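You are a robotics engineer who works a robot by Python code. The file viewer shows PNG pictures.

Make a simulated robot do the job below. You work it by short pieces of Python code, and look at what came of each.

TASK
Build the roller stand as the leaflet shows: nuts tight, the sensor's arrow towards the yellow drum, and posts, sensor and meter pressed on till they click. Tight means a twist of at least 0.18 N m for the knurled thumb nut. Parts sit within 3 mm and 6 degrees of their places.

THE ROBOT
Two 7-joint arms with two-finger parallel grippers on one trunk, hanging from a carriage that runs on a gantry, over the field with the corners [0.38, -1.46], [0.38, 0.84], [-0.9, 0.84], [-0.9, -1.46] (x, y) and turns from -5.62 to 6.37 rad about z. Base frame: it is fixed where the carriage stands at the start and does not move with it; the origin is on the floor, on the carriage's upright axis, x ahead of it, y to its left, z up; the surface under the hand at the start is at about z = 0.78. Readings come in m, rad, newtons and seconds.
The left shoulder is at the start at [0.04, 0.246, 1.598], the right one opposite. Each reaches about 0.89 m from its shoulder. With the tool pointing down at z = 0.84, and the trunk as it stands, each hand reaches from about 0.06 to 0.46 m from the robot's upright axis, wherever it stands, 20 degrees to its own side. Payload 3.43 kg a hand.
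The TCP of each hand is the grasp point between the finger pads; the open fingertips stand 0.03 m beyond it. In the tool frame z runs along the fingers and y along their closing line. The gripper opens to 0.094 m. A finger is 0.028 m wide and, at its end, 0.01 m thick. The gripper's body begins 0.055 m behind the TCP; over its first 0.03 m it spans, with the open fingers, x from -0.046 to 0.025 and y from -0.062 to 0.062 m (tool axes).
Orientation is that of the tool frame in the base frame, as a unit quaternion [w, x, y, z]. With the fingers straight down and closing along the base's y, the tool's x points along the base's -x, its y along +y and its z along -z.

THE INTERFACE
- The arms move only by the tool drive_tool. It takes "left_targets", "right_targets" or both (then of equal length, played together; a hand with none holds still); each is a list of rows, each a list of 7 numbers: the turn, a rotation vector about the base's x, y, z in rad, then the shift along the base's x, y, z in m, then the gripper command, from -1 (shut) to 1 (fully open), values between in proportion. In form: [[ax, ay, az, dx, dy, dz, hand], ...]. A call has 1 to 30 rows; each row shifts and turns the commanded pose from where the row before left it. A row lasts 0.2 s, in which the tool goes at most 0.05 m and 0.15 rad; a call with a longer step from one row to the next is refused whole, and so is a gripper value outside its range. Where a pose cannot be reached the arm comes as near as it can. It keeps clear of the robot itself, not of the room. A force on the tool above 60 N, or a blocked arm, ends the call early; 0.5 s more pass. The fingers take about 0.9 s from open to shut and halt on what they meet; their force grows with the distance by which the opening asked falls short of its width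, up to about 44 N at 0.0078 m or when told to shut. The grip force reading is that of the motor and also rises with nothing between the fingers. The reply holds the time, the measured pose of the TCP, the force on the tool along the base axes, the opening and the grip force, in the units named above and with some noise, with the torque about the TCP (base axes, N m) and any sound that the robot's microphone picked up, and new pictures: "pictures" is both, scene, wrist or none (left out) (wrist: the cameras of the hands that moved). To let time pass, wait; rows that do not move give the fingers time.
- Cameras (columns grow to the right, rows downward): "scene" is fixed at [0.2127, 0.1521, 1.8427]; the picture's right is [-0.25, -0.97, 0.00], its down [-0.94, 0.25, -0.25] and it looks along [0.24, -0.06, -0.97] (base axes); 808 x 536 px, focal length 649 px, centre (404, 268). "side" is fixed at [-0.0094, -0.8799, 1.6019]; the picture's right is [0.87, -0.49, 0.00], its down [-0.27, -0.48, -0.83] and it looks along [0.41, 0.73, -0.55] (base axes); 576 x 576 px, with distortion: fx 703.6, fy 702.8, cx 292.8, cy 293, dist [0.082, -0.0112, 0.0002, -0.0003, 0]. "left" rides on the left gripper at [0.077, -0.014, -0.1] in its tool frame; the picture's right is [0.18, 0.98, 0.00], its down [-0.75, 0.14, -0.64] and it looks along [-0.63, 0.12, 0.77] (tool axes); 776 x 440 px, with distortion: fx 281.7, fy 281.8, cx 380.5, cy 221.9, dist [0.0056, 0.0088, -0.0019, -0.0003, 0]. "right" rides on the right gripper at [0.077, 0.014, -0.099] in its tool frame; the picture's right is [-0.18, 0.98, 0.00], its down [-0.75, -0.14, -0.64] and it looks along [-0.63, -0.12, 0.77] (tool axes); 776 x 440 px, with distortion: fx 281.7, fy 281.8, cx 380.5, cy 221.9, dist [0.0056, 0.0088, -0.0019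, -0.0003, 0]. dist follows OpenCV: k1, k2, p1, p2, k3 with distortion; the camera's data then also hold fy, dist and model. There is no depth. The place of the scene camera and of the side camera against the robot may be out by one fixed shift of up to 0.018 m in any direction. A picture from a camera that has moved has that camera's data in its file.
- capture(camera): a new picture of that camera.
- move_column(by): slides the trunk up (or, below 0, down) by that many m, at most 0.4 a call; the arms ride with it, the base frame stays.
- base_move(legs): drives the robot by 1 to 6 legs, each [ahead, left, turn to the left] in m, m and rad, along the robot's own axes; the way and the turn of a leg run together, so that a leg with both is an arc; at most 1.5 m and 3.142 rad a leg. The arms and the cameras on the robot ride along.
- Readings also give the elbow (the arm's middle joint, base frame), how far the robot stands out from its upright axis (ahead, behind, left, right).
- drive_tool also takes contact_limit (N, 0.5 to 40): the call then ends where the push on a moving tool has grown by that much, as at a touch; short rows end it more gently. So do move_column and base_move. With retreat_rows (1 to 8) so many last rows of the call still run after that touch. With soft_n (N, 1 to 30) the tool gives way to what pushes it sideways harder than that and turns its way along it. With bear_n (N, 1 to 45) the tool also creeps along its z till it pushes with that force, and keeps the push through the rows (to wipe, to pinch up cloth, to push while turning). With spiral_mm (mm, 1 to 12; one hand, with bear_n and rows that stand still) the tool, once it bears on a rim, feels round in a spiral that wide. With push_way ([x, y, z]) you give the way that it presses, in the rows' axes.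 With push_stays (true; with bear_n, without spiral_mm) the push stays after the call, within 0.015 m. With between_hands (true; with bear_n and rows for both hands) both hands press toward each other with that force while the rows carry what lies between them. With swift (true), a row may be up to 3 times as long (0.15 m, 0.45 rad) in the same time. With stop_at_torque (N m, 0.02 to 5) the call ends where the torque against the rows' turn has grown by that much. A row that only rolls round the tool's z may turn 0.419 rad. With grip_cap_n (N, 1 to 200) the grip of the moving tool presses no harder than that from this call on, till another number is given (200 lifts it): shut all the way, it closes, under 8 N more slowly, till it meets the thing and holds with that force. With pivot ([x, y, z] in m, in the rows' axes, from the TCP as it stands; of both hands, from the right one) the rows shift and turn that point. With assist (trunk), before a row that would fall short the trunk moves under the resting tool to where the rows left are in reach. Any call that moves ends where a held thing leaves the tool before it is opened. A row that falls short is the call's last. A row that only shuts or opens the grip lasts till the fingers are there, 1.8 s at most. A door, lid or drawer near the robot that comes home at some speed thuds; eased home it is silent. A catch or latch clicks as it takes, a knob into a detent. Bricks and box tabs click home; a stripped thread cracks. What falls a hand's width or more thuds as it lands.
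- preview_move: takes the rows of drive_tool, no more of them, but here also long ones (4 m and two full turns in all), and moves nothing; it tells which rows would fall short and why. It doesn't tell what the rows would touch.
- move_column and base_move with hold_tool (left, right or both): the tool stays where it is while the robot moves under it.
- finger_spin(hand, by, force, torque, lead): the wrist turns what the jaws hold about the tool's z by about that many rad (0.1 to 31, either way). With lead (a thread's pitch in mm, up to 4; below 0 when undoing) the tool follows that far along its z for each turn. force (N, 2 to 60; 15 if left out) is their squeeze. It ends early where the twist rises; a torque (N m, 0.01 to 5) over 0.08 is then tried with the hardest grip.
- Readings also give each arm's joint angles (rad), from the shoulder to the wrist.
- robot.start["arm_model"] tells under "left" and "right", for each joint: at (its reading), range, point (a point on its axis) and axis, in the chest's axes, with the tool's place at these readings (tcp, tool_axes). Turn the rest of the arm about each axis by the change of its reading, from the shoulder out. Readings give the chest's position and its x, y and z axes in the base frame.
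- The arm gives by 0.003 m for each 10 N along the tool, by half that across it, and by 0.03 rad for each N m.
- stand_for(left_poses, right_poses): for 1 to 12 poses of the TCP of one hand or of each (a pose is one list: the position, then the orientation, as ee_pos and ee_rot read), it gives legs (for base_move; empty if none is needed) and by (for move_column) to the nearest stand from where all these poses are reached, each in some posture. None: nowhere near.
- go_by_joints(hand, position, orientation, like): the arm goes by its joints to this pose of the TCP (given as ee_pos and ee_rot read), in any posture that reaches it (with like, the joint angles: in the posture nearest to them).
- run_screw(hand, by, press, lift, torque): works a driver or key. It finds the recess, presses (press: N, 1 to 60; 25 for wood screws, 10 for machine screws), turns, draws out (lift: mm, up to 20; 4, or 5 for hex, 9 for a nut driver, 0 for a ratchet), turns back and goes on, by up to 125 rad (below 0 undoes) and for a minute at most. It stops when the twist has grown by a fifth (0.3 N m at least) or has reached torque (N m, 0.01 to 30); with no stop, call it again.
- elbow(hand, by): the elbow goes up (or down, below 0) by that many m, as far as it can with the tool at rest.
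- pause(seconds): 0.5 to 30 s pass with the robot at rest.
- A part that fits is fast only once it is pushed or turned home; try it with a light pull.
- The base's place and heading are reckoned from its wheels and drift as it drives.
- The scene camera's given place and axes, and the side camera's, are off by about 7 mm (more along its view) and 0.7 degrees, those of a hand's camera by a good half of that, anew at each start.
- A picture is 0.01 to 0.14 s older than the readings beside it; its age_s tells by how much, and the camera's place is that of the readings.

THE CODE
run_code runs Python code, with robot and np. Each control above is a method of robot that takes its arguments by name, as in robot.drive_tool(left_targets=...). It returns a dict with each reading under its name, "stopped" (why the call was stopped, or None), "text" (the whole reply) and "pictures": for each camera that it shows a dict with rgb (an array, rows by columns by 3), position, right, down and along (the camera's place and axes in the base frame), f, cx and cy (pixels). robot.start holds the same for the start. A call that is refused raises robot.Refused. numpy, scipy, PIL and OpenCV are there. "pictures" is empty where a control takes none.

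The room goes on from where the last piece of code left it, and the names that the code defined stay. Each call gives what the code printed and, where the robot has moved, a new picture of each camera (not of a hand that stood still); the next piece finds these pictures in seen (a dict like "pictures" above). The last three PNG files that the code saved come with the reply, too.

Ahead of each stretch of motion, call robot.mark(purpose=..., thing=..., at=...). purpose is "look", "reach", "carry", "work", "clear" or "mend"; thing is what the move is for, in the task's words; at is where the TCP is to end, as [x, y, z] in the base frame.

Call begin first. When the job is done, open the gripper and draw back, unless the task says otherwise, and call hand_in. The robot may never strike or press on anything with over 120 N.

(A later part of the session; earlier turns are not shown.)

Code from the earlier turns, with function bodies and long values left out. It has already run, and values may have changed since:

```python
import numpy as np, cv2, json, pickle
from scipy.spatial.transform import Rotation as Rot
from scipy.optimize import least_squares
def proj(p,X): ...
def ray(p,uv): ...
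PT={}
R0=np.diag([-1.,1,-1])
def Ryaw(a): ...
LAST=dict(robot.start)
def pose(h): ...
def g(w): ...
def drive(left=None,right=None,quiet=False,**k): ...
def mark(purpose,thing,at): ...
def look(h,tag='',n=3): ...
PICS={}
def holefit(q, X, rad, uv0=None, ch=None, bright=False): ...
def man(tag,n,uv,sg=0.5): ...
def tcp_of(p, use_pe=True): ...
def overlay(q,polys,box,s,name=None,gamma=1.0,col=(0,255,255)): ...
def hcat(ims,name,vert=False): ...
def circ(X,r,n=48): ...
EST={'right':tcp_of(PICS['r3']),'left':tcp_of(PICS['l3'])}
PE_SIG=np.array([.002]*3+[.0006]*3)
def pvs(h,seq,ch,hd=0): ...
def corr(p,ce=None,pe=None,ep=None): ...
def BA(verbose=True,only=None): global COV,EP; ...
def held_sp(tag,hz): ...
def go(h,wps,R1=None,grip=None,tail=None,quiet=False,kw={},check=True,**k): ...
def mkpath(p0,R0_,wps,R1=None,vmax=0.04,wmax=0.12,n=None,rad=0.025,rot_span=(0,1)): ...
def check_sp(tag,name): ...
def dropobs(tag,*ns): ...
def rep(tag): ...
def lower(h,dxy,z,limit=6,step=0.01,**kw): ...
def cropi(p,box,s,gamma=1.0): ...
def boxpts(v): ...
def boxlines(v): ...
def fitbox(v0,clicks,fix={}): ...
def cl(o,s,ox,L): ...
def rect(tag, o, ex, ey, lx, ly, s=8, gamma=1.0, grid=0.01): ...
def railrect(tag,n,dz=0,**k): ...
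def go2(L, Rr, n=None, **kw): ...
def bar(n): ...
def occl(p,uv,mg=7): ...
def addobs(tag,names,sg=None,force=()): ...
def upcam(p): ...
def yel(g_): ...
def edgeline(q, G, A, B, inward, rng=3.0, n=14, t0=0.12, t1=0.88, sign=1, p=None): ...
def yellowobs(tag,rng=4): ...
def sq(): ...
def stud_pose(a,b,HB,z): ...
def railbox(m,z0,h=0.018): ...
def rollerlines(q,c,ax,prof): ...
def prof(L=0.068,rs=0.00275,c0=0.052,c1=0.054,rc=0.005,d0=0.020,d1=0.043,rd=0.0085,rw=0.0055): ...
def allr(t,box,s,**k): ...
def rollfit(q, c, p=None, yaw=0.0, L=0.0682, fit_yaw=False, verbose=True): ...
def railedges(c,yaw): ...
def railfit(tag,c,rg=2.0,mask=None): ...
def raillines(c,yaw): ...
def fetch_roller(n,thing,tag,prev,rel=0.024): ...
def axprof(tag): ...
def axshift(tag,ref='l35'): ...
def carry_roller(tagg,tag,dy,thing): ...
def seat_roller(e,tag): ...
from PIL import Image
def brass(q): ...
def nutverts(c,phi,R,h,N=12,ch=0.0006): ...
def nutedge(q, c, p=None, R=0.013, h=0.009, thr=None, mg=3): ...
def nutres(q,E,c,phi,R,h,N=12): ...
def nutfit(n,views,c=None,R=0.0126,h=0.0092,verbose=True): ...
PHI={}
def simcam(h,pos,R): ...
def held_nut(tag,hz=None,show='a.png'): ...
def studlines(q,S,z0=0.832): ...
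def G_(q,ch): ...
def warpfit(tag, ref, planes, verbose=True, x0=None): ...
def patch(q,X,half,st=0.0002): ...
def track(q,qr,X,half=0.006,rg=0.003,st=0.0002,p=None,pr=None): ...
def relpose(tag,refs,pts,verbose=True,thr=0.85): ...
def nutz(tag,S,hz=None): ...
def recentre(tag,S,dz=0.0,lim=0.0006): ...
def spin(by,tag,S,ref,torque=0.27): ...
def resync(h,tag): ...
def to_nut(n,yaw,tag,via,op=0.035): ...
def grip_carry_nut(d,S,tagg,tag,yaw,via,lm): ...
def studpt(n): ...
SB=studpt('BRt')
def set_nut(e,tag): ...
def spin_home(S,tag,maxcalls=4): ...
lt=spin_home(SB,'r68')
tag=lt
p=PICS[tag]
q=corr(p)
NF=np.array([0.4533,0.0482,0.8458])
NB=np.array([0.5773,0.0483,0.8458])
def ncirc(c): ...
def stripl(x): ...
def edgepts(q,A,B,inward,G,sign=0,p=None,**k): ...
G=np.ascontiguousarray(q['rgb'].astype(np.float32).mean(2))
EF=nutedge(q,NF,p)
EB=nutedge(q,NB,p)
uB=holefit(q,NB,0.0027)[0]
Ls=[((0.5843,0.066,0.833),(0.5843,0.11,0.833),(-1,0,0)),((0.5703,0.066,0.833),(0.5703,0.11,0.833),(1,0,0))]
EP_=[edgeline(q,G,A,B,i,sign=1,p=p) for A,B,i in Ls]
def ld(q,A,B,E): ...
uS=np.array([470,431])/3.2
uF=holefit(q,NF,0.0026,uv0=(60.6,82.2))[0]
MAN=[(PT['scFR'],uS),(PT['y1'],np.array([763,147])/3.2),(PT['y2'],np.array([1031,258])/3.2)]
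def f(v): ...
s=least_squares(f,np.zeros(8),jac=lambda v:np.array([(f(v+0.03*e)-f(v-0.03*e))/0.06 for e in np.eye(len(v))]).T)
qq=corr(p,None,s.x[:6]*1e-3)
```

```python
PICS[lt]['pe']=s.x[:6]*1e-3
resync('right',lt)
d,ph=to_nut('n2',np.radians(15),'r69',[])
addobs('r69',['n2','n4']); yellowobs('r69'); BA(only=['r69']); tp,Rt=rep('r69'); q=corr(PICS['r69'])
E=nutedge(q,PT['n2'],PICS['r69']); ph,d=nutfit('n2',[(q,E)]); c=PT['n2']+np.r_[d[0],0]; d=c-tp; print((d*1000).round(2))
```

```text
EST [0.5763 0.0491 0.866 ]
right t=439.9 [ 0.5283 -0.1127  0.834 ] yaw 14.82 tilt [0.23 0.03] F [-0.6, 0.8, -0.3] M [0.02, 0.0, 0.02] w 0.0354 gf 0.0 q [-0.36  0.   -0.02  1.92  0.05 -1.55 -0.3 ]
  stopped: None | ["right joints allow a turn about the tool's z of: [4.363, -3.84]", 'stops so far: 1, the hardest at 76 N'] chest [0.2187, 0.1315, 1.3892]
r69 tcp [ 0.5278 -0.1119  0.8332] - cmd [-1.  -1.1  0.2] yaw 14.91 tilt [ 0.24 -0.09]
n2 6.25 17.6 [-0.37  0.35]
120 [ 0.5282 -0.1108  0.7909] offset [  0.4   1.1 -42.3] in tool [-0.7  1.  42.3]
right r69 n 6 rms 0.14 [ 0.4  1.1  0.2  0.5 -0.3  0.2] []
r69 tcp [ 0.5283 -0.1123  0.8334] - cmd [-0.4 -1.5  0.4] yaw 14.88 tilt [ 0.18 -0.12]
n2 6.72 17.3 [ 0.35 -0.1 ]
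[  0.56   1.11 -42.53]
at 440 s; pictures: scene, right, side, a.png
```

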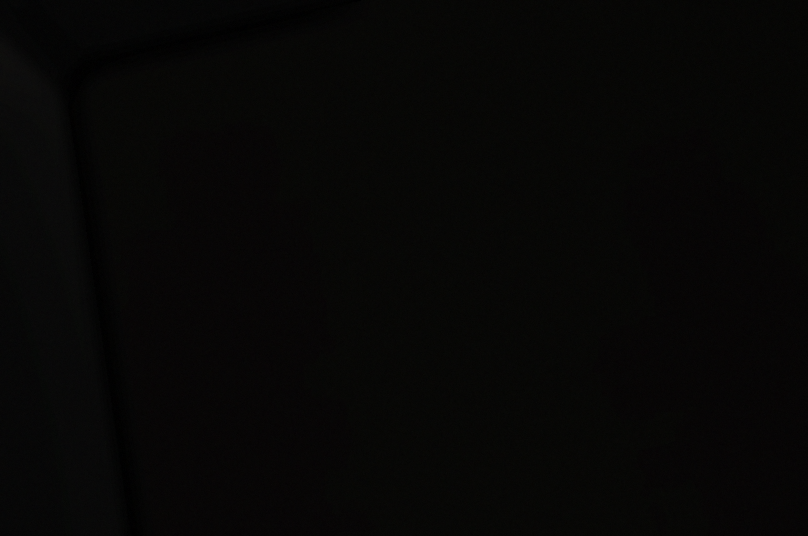

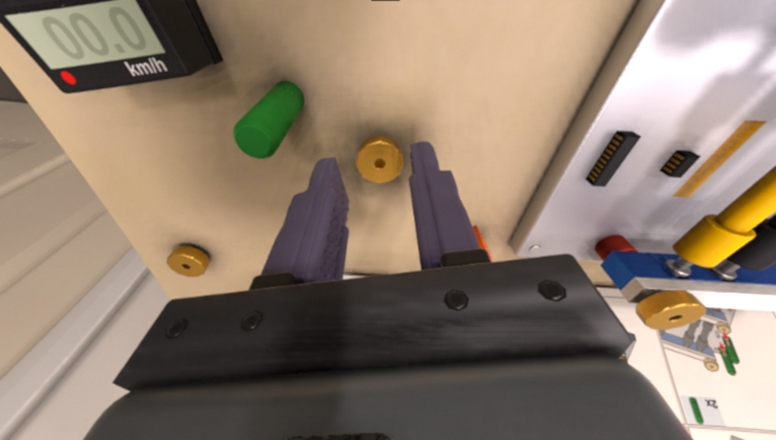

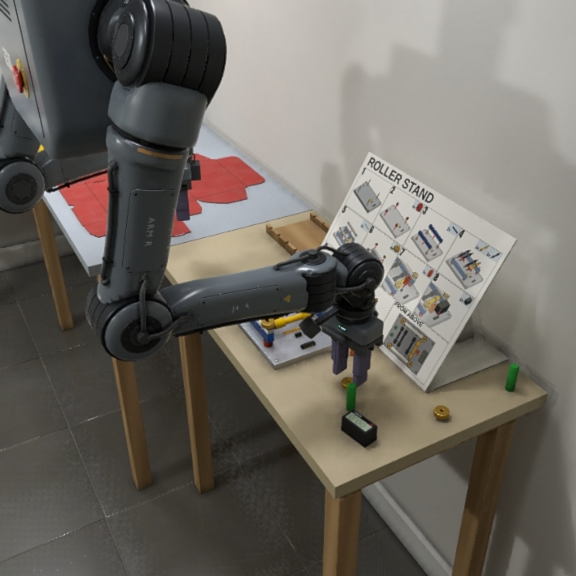

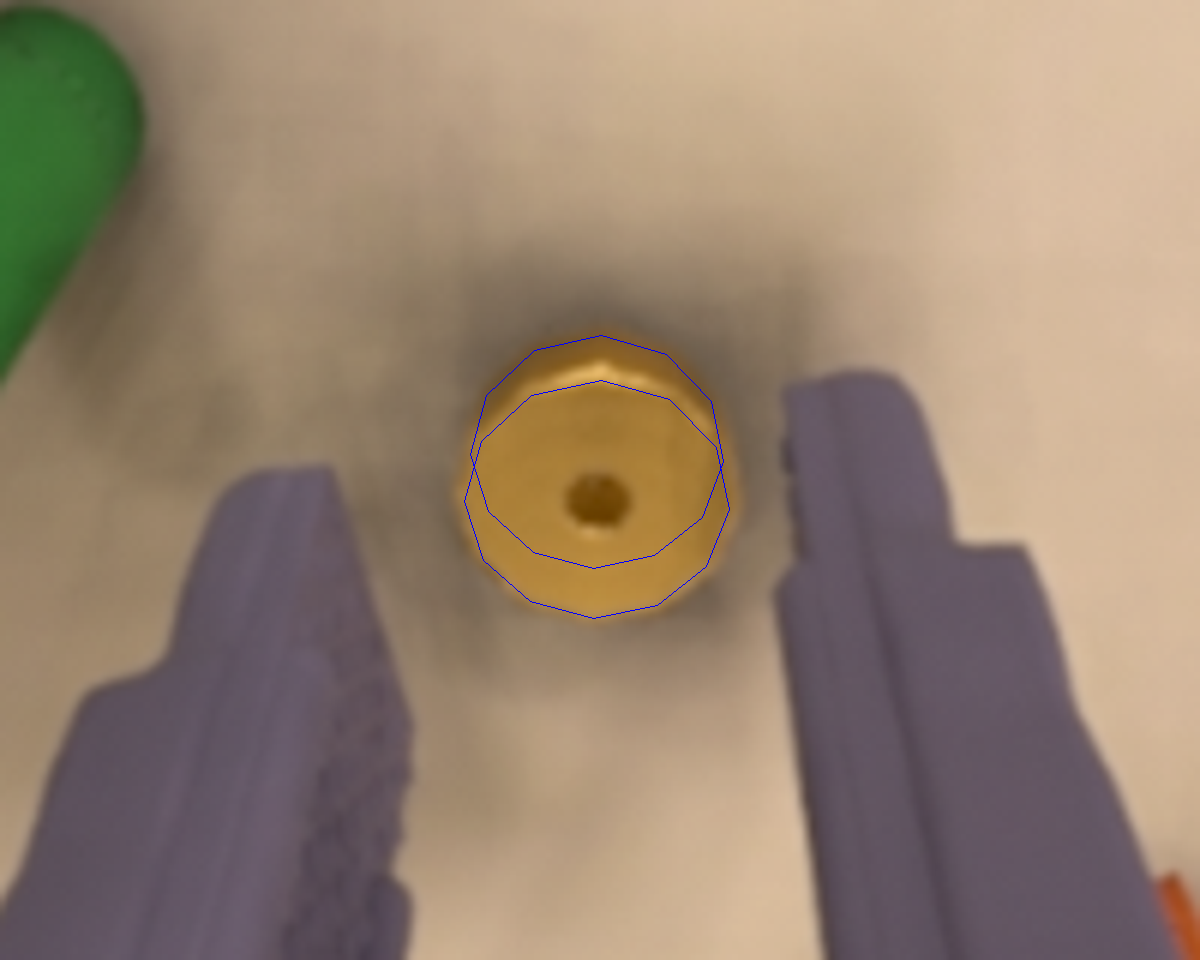

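```python
EST['right']=(EST['right'][0]+[-0.0005,-0.0018,0],EST['right'][1])
SFL=studpt('FLt')
e,HN=grip_carry_nut(d,SFL,'r70','r71',np.radians(15),[np.array([0.50,0.0,0.901]),np.array([0.465,0.15,0.901])],['pFb','pBb'])
p=look('left','l71'); cropi(p,(0,110,230,330),5,gamma=0.8).save('b.png')
```

```text
right t=441.7 [ 0.528  -0.1119  0.8118] yaw 14.82 tilt [ 0.24 -0.08] F [-0.8, -0.2, 0.2] M [0.01, 0.0, 0.01] w 0.024 gf 43.1 q [-0.35 -0.   -0.02  1.85  0.05 -1.49 -0.3 ]
  stopped: None | ["right joints allow a turn about the tool's z of: [2.967, -4.712]", 'stops so far: 1, the hardest at 76 N'] chest [0.2187, 0.1316, 1.3892]
held 25.07 26.8 [ 0.47 -0.44]
held nut 82 [  0.47  -0.94 -21.2 ] hole [  0.31  -0.18 -21.2 ] 2.79 [377.15 185.27]
right t=445.2 [0.4541 0.193  0.8983] yaw 14.70 tilt [ 0.01 -0.11] F [-0.7, 0.2, -1.5] M [0.01, -0.02, 0.0] w 0.024 gf 43.8 q [-0.03  0.08 -1.04  1.85  0.08 -1.76  0.7 ]
  stopped: None | ["right joints allow a turn about the tool's z of: [2.967, -0.873]", 'stops so far: 1, the hardest at 76 N'] chest [0.2187, 0.1317, 1.3892]
right r71 n 1 rms 0.10 [ 0.9  0.5 -0.   0.3 -0.2  0.2] []
r71 tcp [0.453  0.1933 0.8983] - cmd [-0.1  1.   0.3] yaw 14.76 tilt [ 0.03 -0.3 ]
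to correct [-0.12 -0.74]
at 445 s; pictures: scene, right, side, c.png, a.png, b.png
```

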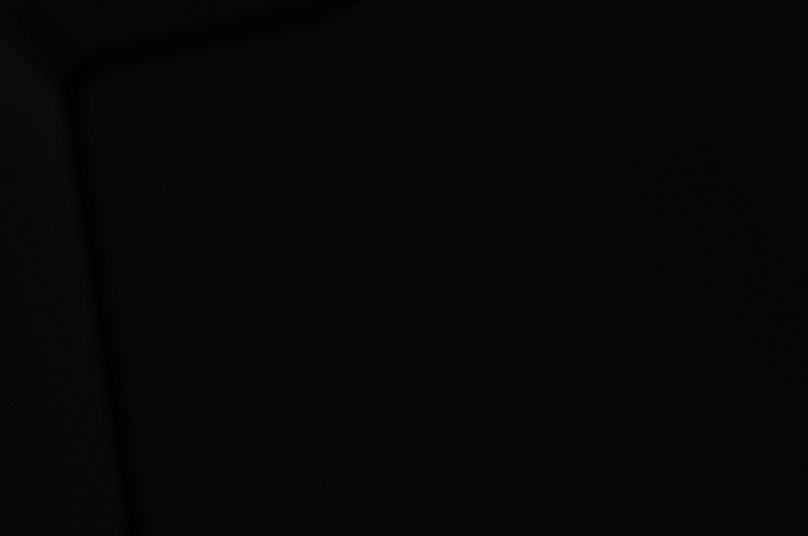

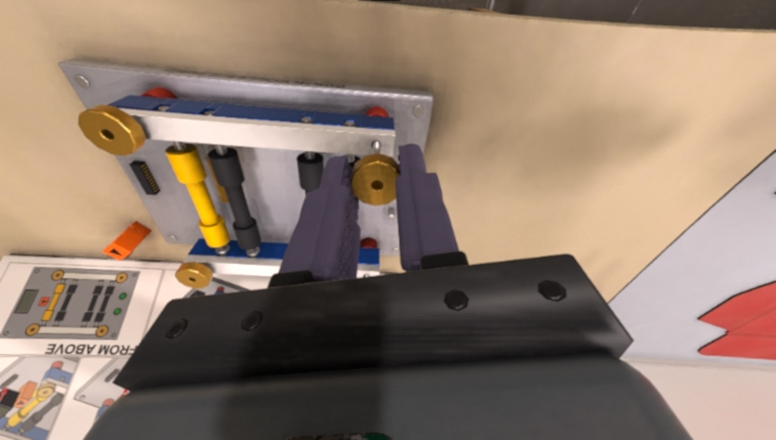

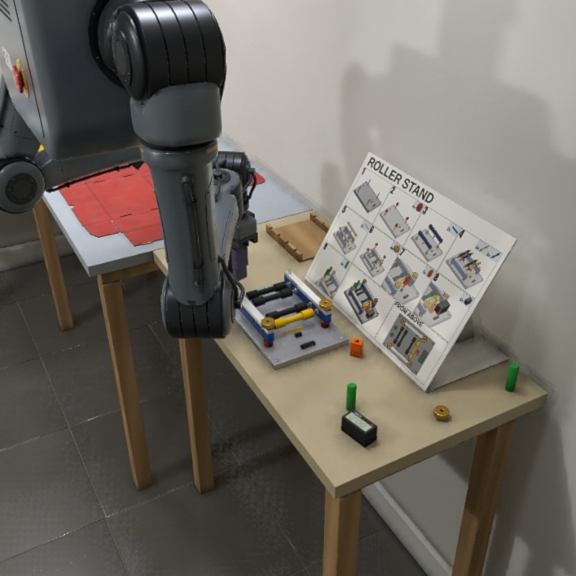

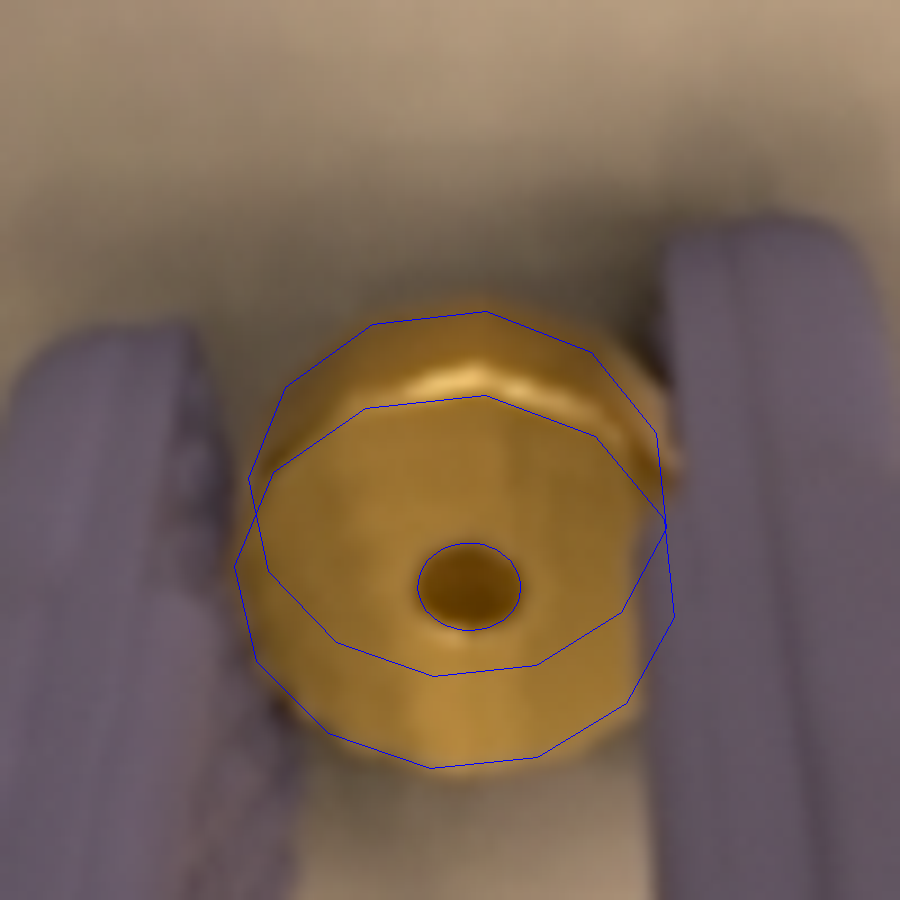

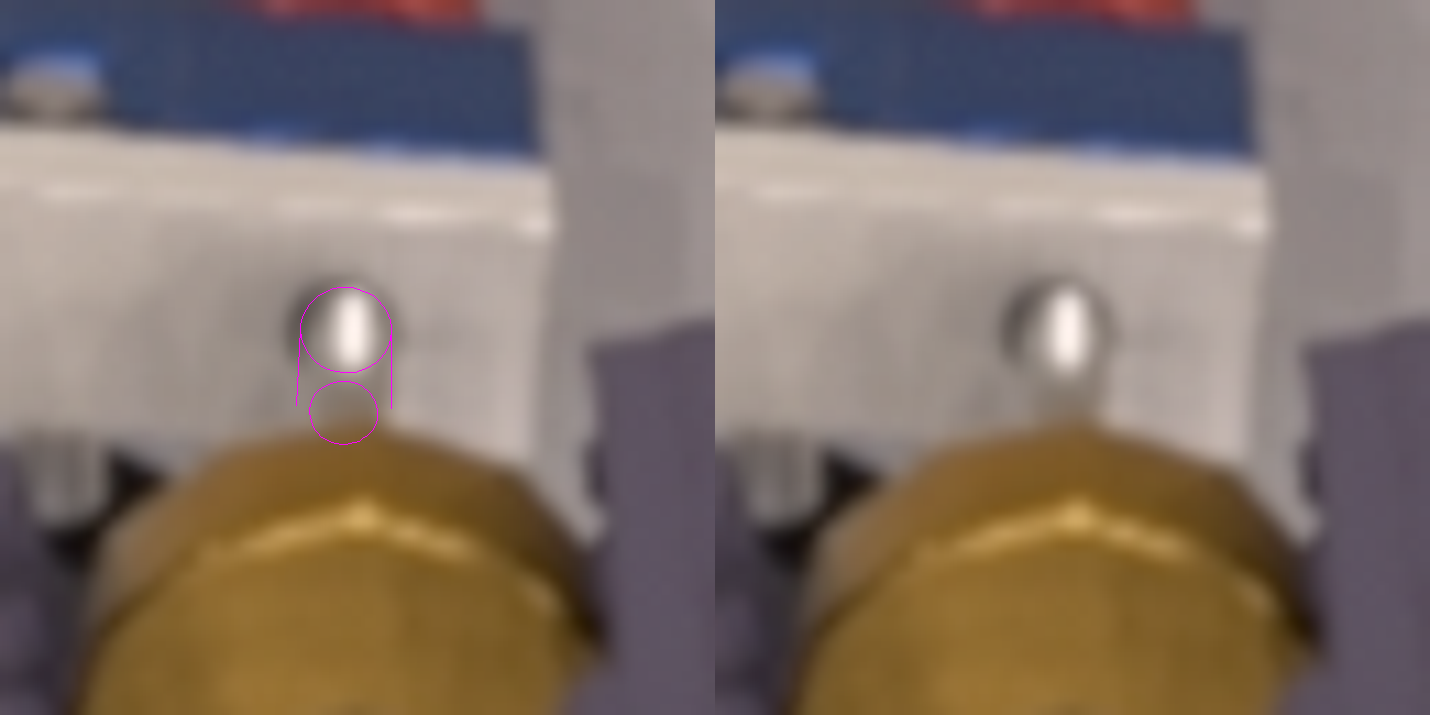

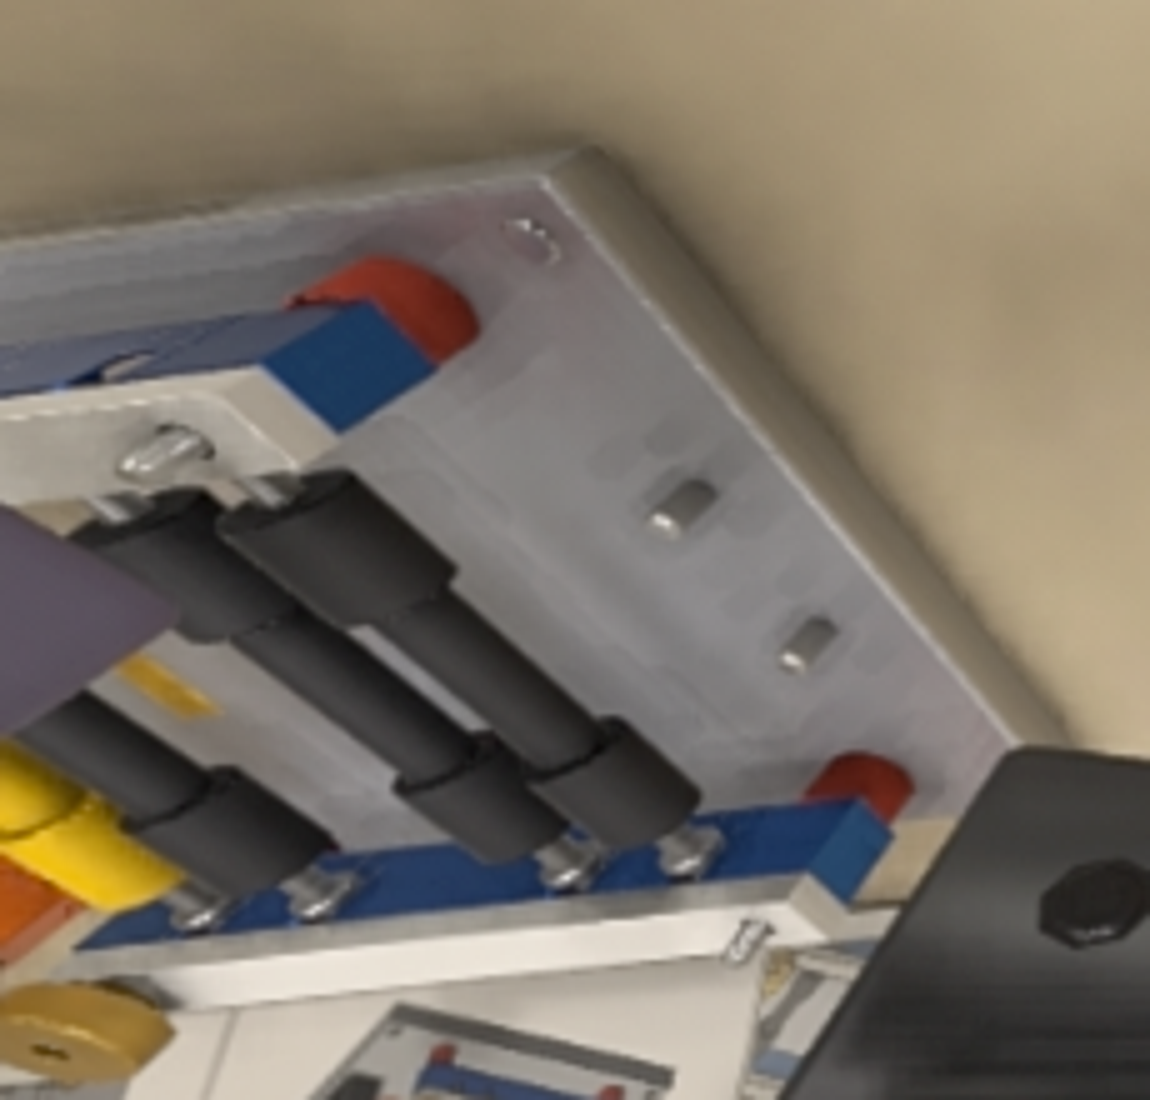

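```python
def spin_home(S,tag,maxcalls=4):
    mark('work','thumb nut',np.r_[S[:2],0.868]); tot=0
    for k in range(maxcalls):
        t=tag+'_%d'%k; r=spin(31,t,S,None); tot+=r['fingers rolled']
        c,Y=held_nut(t); tp,Rt=tcp_of(PICS[t]); pm=(tp+pose('right')[0])/2; print('total',round(tot,2),'tcp',pm.round(4))
        if r['stopped'] is not None: break
        off=R0@((c+Y)/2); off[2]=0
        if np.linalg.norm(off)>0.0035: print('nut off'); break
        e=np.array(S[:2])-pm[:2]
        if np.linalg.norm(e)>0.0016: print('recentre',e.round(4)); drive(right=[[0,0,0,float(e[0]),float(e[1]),0,g(0.034)]],quiet=True)
    return t
r,tp=set_nut(0.9*e,'r72'); zz=(tp[2]+pose('right')[0][2])/2; print(zz)
assert r['stopped'] is not None and 0.8695<zz<0.8732
lt=spin_home(SFL,'r73')
p=look('left','l73'); cropi(p,(0,110,230,330),5,gamma=0.8).save('b.png')
```

```text
right t=447.8 [0.4536 0.1931 0.8723] yaw 14.95 tilt [ 0.24 -0.08] F [0.8, 1.7, 0.7] M [0.03, -0.02, 0.02] w 0.024 gf 44.2 q [-0.04  0.08 -1.03  1.78  0.08 -1.69  0.7 ]
  stopped: stopped in row 10 (right hand): the force on the tool changed by as much as was asked; the commanded pose now lies on the row's line, as far along as the tool got | ["right joints allow a turn about the tool's z of: [3.142, -3.316]", 'stops so far: 1, the hardest at 76 N', "stopped in row 10 (right hand): the force on the tool changed by as much as was asked; the commanded pose now lies on the row's line, as far along as the tool got"] chest [0.2186, 0.1323, 1.3886]
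r72 tcp [0.4531 0.1922 0.8717] - cmd [ 0.1  0.6 -0.6] yaw 14.87 tilt [ 0.18 -0.09]
held 37.13 27.0 [ 0.38 -0.14]
held nut 86 [  0.38  -0.64 -21.2 ] hole [  0.32  -0.22 -21.2 ] 2.7 [377.09 185.29]
0.8719786891334782
right t=508.4 [0.4533 0.192  0.8689] yaw -146.18 tilt [-0.63 -0.67] F [-0.8, -0.5, -0.5] M [0.0, -0.02, -0.03] w 0.0386 gf 0.1 q [ 0.22  0.04 -1.45  1.64  1.3  -1.79  2.71]
  stopped: None | ['left_mean force: [-0.09, 0.02, -0.08]', 'right_mean force: [0.08, 0.02, 0.02]', 'stops so far: 1, the hardest at 76 N', 'fingers rolled: 18.5', 'strokes: 7'] chest [0.2185, 0.132, 1.3887]
held 34.22 0.4 [0.68 0.39]
held nut 119 [  0.68  -0.11 -21.2 ] hole [  0.48  -0.38 -21.2 ] 2.84 [376.84 185.61]
total 18.5 tcp [0.4525 0.1921 0.8691]
right t=569.5 [0.4523 0.192  0.8676] yaw -146.76 tilt [-0.41 -0.24] F [0.0, -0.9, 0.3] M [0.01, 0.01, 0.0] w 0.0386 gf 0.0 q [ 0.21  0.04 -1.44  1.64  1.3  -1.79  2.7 ]
  stopped: None | ['left_mean force: [0.25, -0.11, -0.03]', 'right_mean force: [-0.13, -0.01, -0.19]', 'stops so far: 1, the hardest at 76 N', 'fingers rolled: 12.566', 'strokes: 7'] chest [0.2185, 0.132, 1.3887]
held 29.99 6.2 [-0.52  0.3 ]
held nut 120 [ -0.52  -0.2  -21.2 ] hole [ -0.67  -0.37 -21.2 ] 2.82 [376.4  183.63]
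total 31.07 tcp [0.4519 0.1921 0.8679]
right t=636.8 [0.4521 0.1921 0.866 ] yaw -113.16 tilt [0. 0.] F [0.4, 0.7, -0.8] M [-0.03, 0.04, 0.0] w 0.0393 gf 0.0 q [ 0.13  0.06 -1.34  1.68  1.07 -1.74  2.25]
  stopped: the twist at the wrist rose to the torque asked for | ['left_mean force: [0.05, 0.13, 0.02]', 'right_mean force: [-0.32, -0.15, 0.4]', 'stops so far: 1, the hardest at 76 N', 'fingers rolled: 15.132', 'strokes: 7', 'stopped: the twist at the wrist rose to the torque asked for'] chest [0.2185, 0.132, 1.3887]
held 14.68 3.1 [0.82 0.13]
held nut 120 [  0.82  -0.37 -21.2 ] hole [  0.61  -0.51 -21.2 ] 2.58 [376.62 185.88]
total 46.2 tcp [0.452  0.1918 0.8662]
at 637 s; pictures: scene, right, side, a.png, b.png
```

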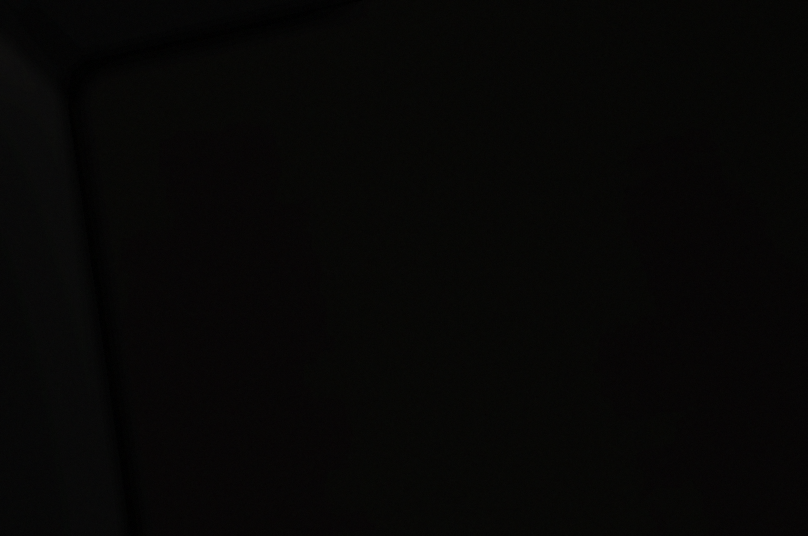

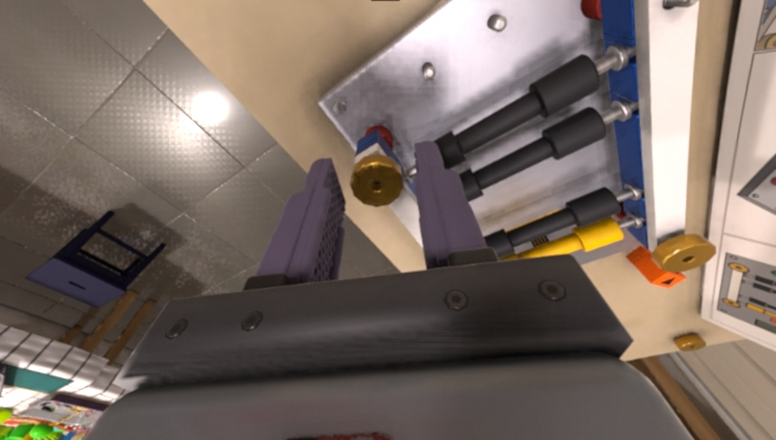

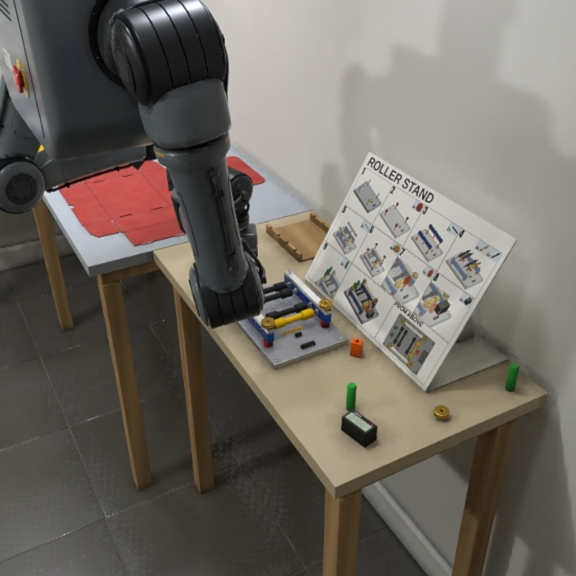

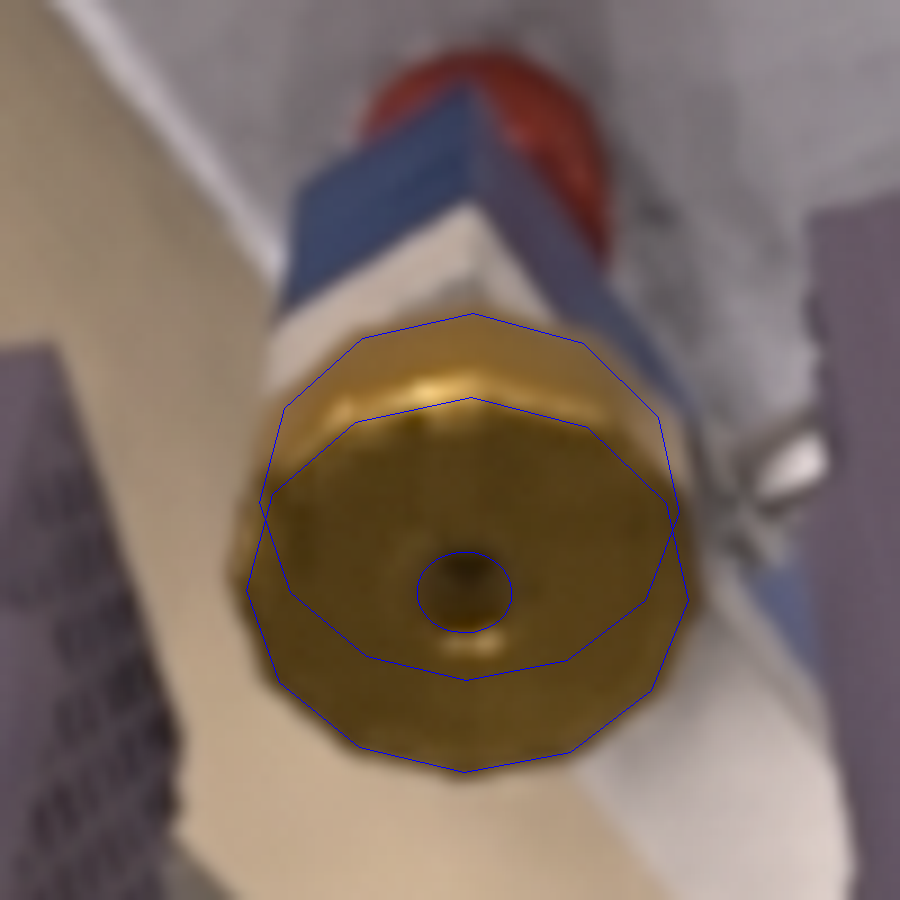

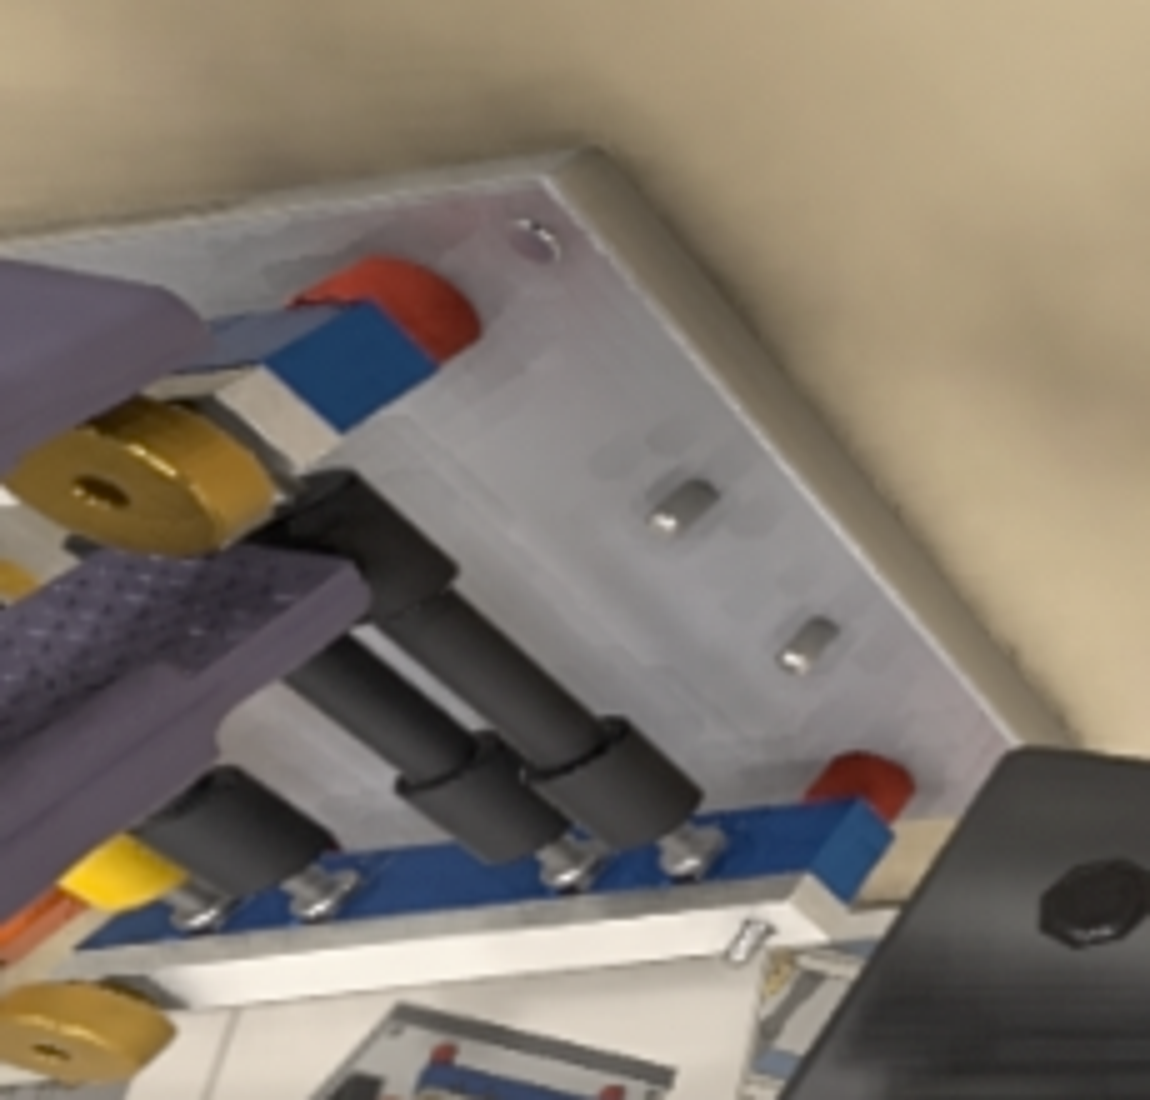

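```python
tag='l73'; p=PICS[tag]
addobs(tag,['pFb','pBb']); man(tag,'cFL',(546/5,110+180/5),0.7); man(tag,'scFL',(537/5,110+240/5),0.7); BA(only=[tag]); q=corr(p)
def zon(q,u,S):
    d=ray(q,u); o=q['position']; t=((np.array(S[:2])-o[:2])@d[:2])/(d[:2]@d[:2]); return o+t*d
for S,u in((SFL,(20,208.4)),(SB,(48/5,110+1050/5))):
    uu=holefit(q,np.r_[S[:2],0.8465],0.0026,uv0=u)[0]; print(uu,zon(q,uu,S).round(4))
NL=np.r_[SFL[:2],0.8467]
overlay(q,ncirc(NL)+ncirc(np.r_[SB[:2],0.8467])+stripl(0.4533)+stripl(0.5773),(0,150,200,340),6,'a.png',gamma=0.8,col=(255,0,255))
# n4 flats from the recent views
vs=[]
for t in ['r64','r66','r69']:
    qq=corr(PICS[t]); E=nutedge(qq,PT['n4'],PICS[t]); vs.append((qq,E)); print(t,len(E))
PHI['n4'],dd=nutfit('n4',vs); print(PT['n4'])
```

```text
left l73 n 4 rms 0.23 [ 0.9  0.   1.5  0.3 -0.1  0.3] []
[ 20.82252225 208.19873447] [0.4533 0.1922 0.847 ]
[  9.81001815 320.06826956] [0.5768 0.048  0.8469]
r64 120
r66 94
r69 120
n4 41.8 24.2 [-0.29  0.39 -0.26  1.29 -0.25  0.19]
[ 0.6241373  -0.24702991  0.79079133]
at 637 s; pictures: a.png
```

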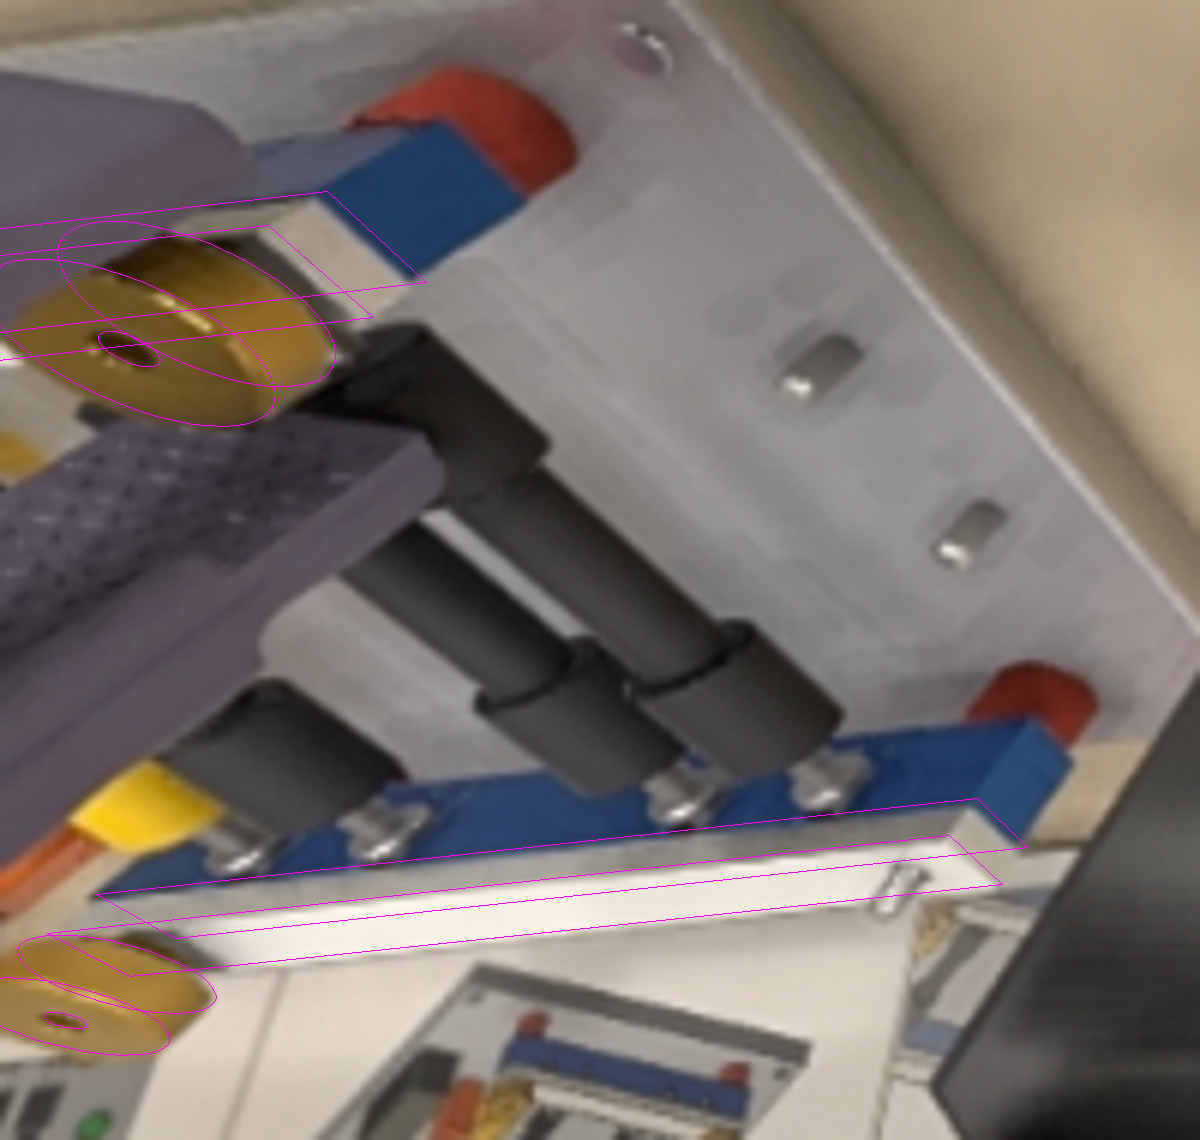

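```python
def mkpath(p0,R0_,wps,R1=None,vmax=0.04,wmax=0.12,n=None,rad=0.025,rot_span=(0,1)):
    P=[np.array(p0,float)]+[np.array(w,float) for w in wps]; pts=[P[0]]
    for i in range(1,len(P)-1):
        a,b,c=P[i-1],P[i],P[i+1]; la,lc_=np.linalg.norm(b-a),np.linalg.norm(c-b)
        if la<1e-6 or lc_<1e-6: continue
        ra,rc=min(rad,la*0.5),min(rad,lc_*0.5); s,e=b+(a-b)/la*ra,b+(c-b)/lc_*rc
        for t in np.linspace(0,1,9): pts.append((1-t)**2*s+2*t*(1-t)*b+t*t*e)
    pts.append(P[-1]); pts=np.array(pts); d=np.r_[0,np.cumsum(np.linalg.norm(np.diff(pts,axis=0),axis=1)+1e-9)]; L=d[-1]
    rv=np.zeros(3) if R1 is None else Rot.from_matrix(R1@R0_.T).as_rotvec(); ang=np.linalg.norm(rv)
    def S(n): u=np.arange(1,n+1)/n; return u,0.08*u+0.92*(0.5-0.5*np.cos(np.pi*u))
    def SR(n):
        u,s=S(n); ua,ub=np.interp(rot_span,np.r_[0,s],np.r_[0,u]); t=np.linspace(0,1,400); v=np.clip(np.minimum(t,1-t)/0.2,0,1); c=np.cumsum(v); c/=c[-1]
        return np.interp(np.clip((u-ua)/(ub-ua),0,1),t,c)
    if n is None:
        n=int(max(3,np.ceil(1.55*L/vmax)+1))
        while np.diff(np.r_[0,SR(n)]).max()*ang>wmax: n+=1
    u,s=S(n); pos=np.array([np.interp(s*L,d,pts[:,k]) for k in range(3)]).T
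    return pos,np.diff(np.r_[0,SR(n)])[:,None]*rv
resync('right',lt)
def to_nut(n,yaw,tag,via,op=0.035):
    p0=EST['right'][0]; N=PT[n]
    mark('reach','thumb nut',np.r_[N[:2],0.812])
    go('right',[p0+[0,0,0.036]]+via+[np.r_[N[:2]+[0.0002,0.0003],0.885],np.r_[N[:2]+[0.0002,0.0003],0.835]],Ryaw(yaw),grip=g(op),grip_at=0.4,rad=0.03,vmax=0.044,wmax=0.148,rot_span=(0.0,0.9),hold=1)
    p=look('right',tag); tp,Rt=rep(tag); q=corr(p)
    E=nutedge(q,N,p); ph,d=nutfit(n,[(q,E)]); c=N+np.r_[d[0],0]; d=c-tp; print(len(E),c.round(4),'offset',(d*1000).round(1),'in tool',(Ryaw(yaw).T@d*1000).round(1))
    V=nutverts(c,ph,0.0126,0.0092)
    overlay(q,[V[list(range(12))+[0]],V[[36+k for k in list(range(12))+[0]]]],(280,80,480,240),6,'a.png',gamma=0.8,col=(0,0,255))
    return d,ph
d,ph=to_nut('n4',np.radians(24.2),'r74',[np.array([0.53,0.0,0.903])])
```

```text
EST [0.452  0.1918 0.8662]
right t=642.4 [ 0.6243 -0.2478  0.8346] yaw 24.13 tilt [0.34 0.07] F [-0.5, -0.8, 0.4] M [-0.01, -0.03, 0.01] w 0.0354 gf 0.1 q [-0.01 -0.01  0.34  1.6   0.07 -1.59 -0.83]
  stopped: None | ["right joints allow a turn about the tool's z of: [5.061, -3.491]", 'stops so far: 1, the hardest at 76 N'] chest [0.2185, 0.1319, 1.3887]
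r74 tcp [ 0.625  -0.2478  0.8355] - cmd [ 0.6 -1.1  0.5] yaw 24.17 tilt [0.27 0.  ]
n4 22.0 14.0 [ 1.46 -0.28]
120 [ 0.6256 -0.2473  0.7908] offset [  0.6   0.5 -44.7] in tool [-0.8  0.2 44.7]
at 642 s; pictures: scene, right, side, a.png
```

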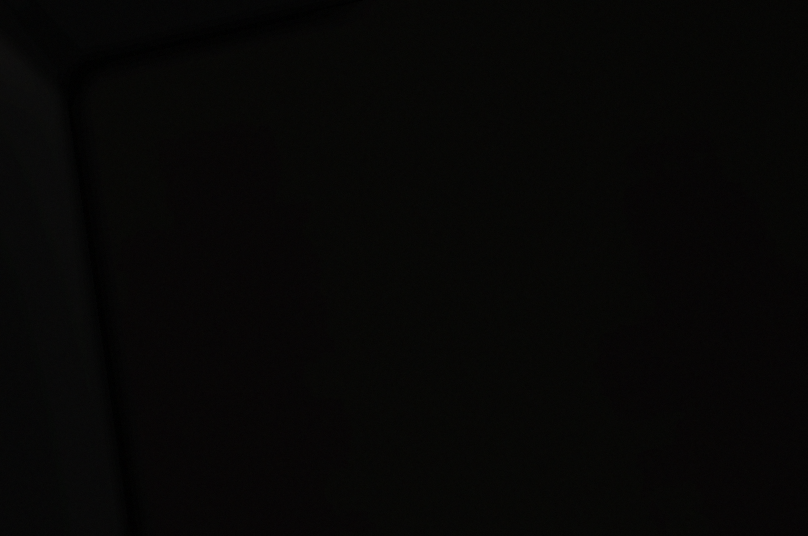

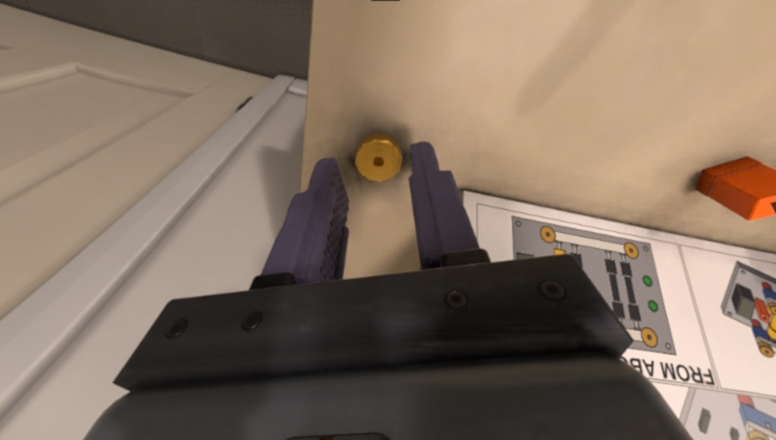

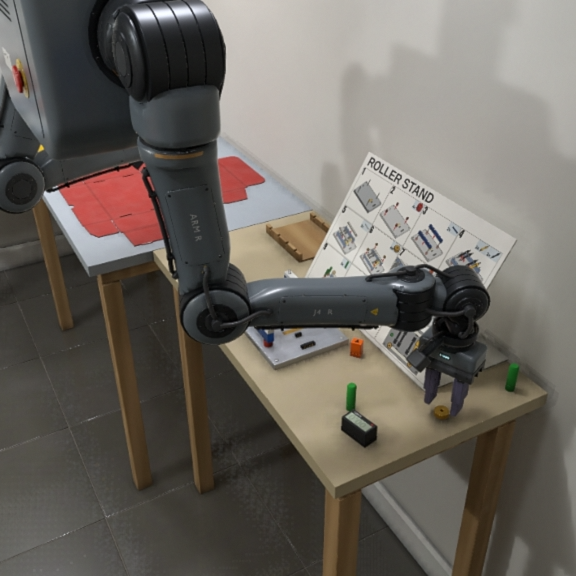

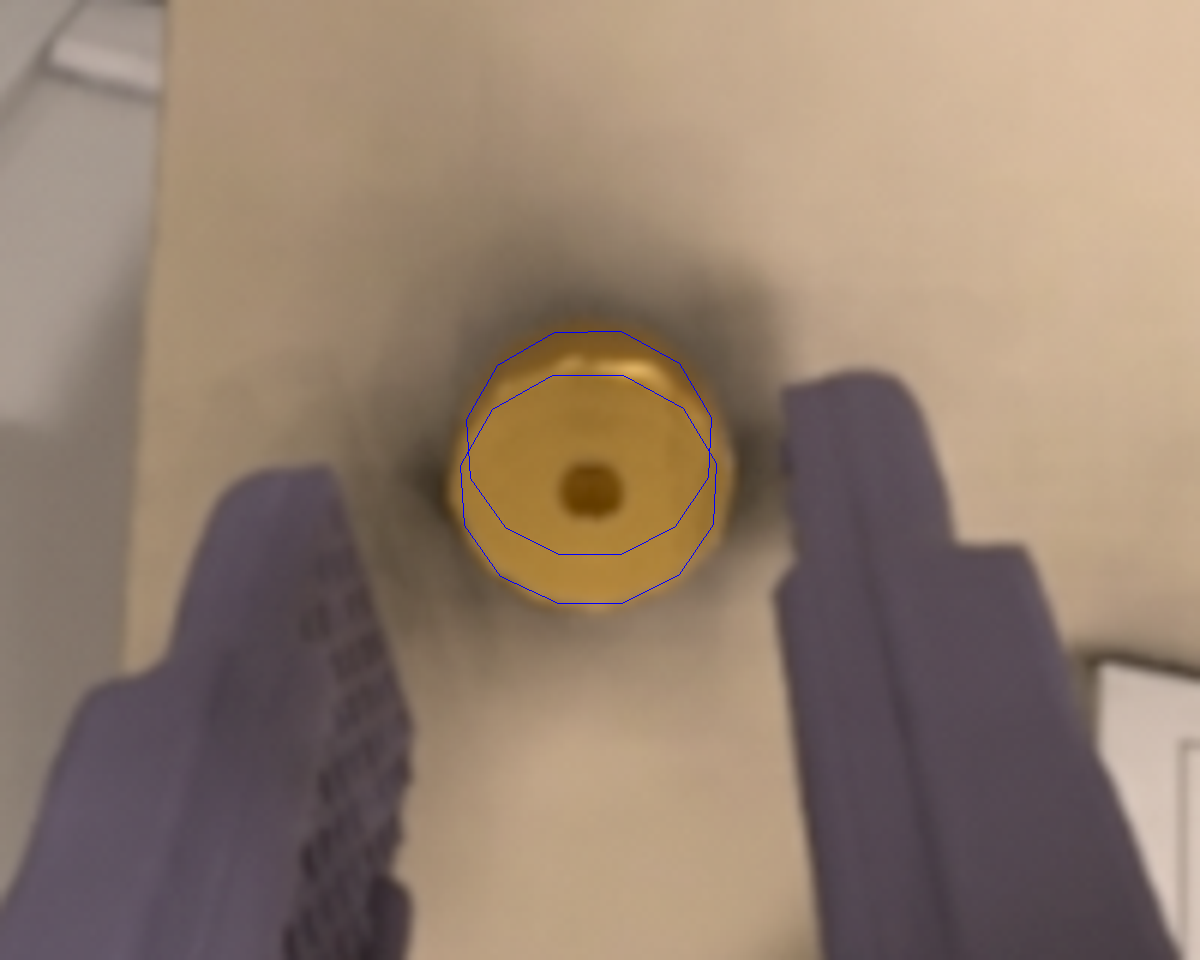

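```python
EST['right']=(EST['right'][0]+[0.0003,-0.0010,0],EST['right'][1])
SBL=studpt('BLt'); S=SBL
p0=EST['right'][0]; Rg=Ryaw(np.radians(32)); e=(d-Rg@np.array([0,-0.0005,0]))[:2]
go('right',[np.r_[p0[:2]+e*0.8,0.812]],Rg,vmax=0.012,tail=[-1],rot_span=(0,0.7))
p=look('right','r75'); c,Y=held_nut('r75',show='c.png'); assert 0.023<LAST['right_width']<0.026
H=R0@((c+Y)/2); H[1]=-0.0004; assert abs(H[0])<0.0015,H
R=Ryaw(np.radians(15)); tgt=np.r_[S[:2]-(R@H)[:2]+[0.0001,-0.0005],0.896]; p0=EST['right'][0]
mark('carry','thumb nut',np.r_[tgt[:2],0.872])
go('right',[p0+[-0.004,0,0.07],np.array([0.585,-0.08,0.903]),np.array([0.577,0.13,0.902]),tgt],R,rad=0.04,vmax=0.042,hold=1,rot_span=(0.15,0.9))
tag='r76'; p=look('right',tag); addobs(tag,['pFb','pBb']); BA(only=[tag]); tp,Rt=rep(tag); q=corr(p)
hcat([overlay(q,studlines(q,S,0.8335),(345,115,410,180),11,gamma=0.8,col=(255,0,255)),cropi(p,(345,115,410,180),11,gamma=0.8)],'a.png')
e=(S-tp-Rt@H)[:2]; print('to correct',(e*1000).round(2))
```

```text
right t=644.2 [ 0.6241 -0.2458  0.8136] yaw 31.94 tilt [0.19 0.17] F [0.6, -0.3, 0.4] M [-0.01, -0.03, -0.02] w 0.0245 gf 43.3 q [-0.   -0.    0.35  1.53  0.   -1.53 -0.91]
  stopped: None | ["right joints allow a turn about the tool's z of: [3.491, -4.014]", 'stops so far: 1, the hardest at 76 N'] chest [0.2185, 0.132, 1.3887]
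held 22.24 26.8 [-0.58 -0.32]
held nut 83 [ -0.58  -0.82 -21.2 ] hole [ -0.62  -0.2  -21.2 ] 2.86 [376.74 183.68]
right t=650.7 [0.5781 0.1925 0.8963] yaw 15.06 tilt [ 0.24 -0.08] F [0.4, 0.4, -1.2] M [0.01, 0.02, 0.01] w 0.0244 gf 44.2 q [ 1.14 -0.01 -1.79  1.41 -1.28 -0.39  2.72]
  stopped: None | ["right joints allow a turn about the tool's z of: [0.349, -6.283]", 'stops so far: 1, the hardest at 76 N'] chest [0.2199, 0.1305, 1.3892]
right r76 n 1 rms 0.06 [ 0.2 -0.6 -0.4  0.1  0.3  0. ] []
r76 tcp [0.5776 0.1934 0.8962] - cmd [-0.4  1.2  0.2] yaw 15.07 tilt [0.38 0.02]
to correct [ 0.3  -0.84]
at 651 s; pictures: scene, right, side, c.png, a.png
```

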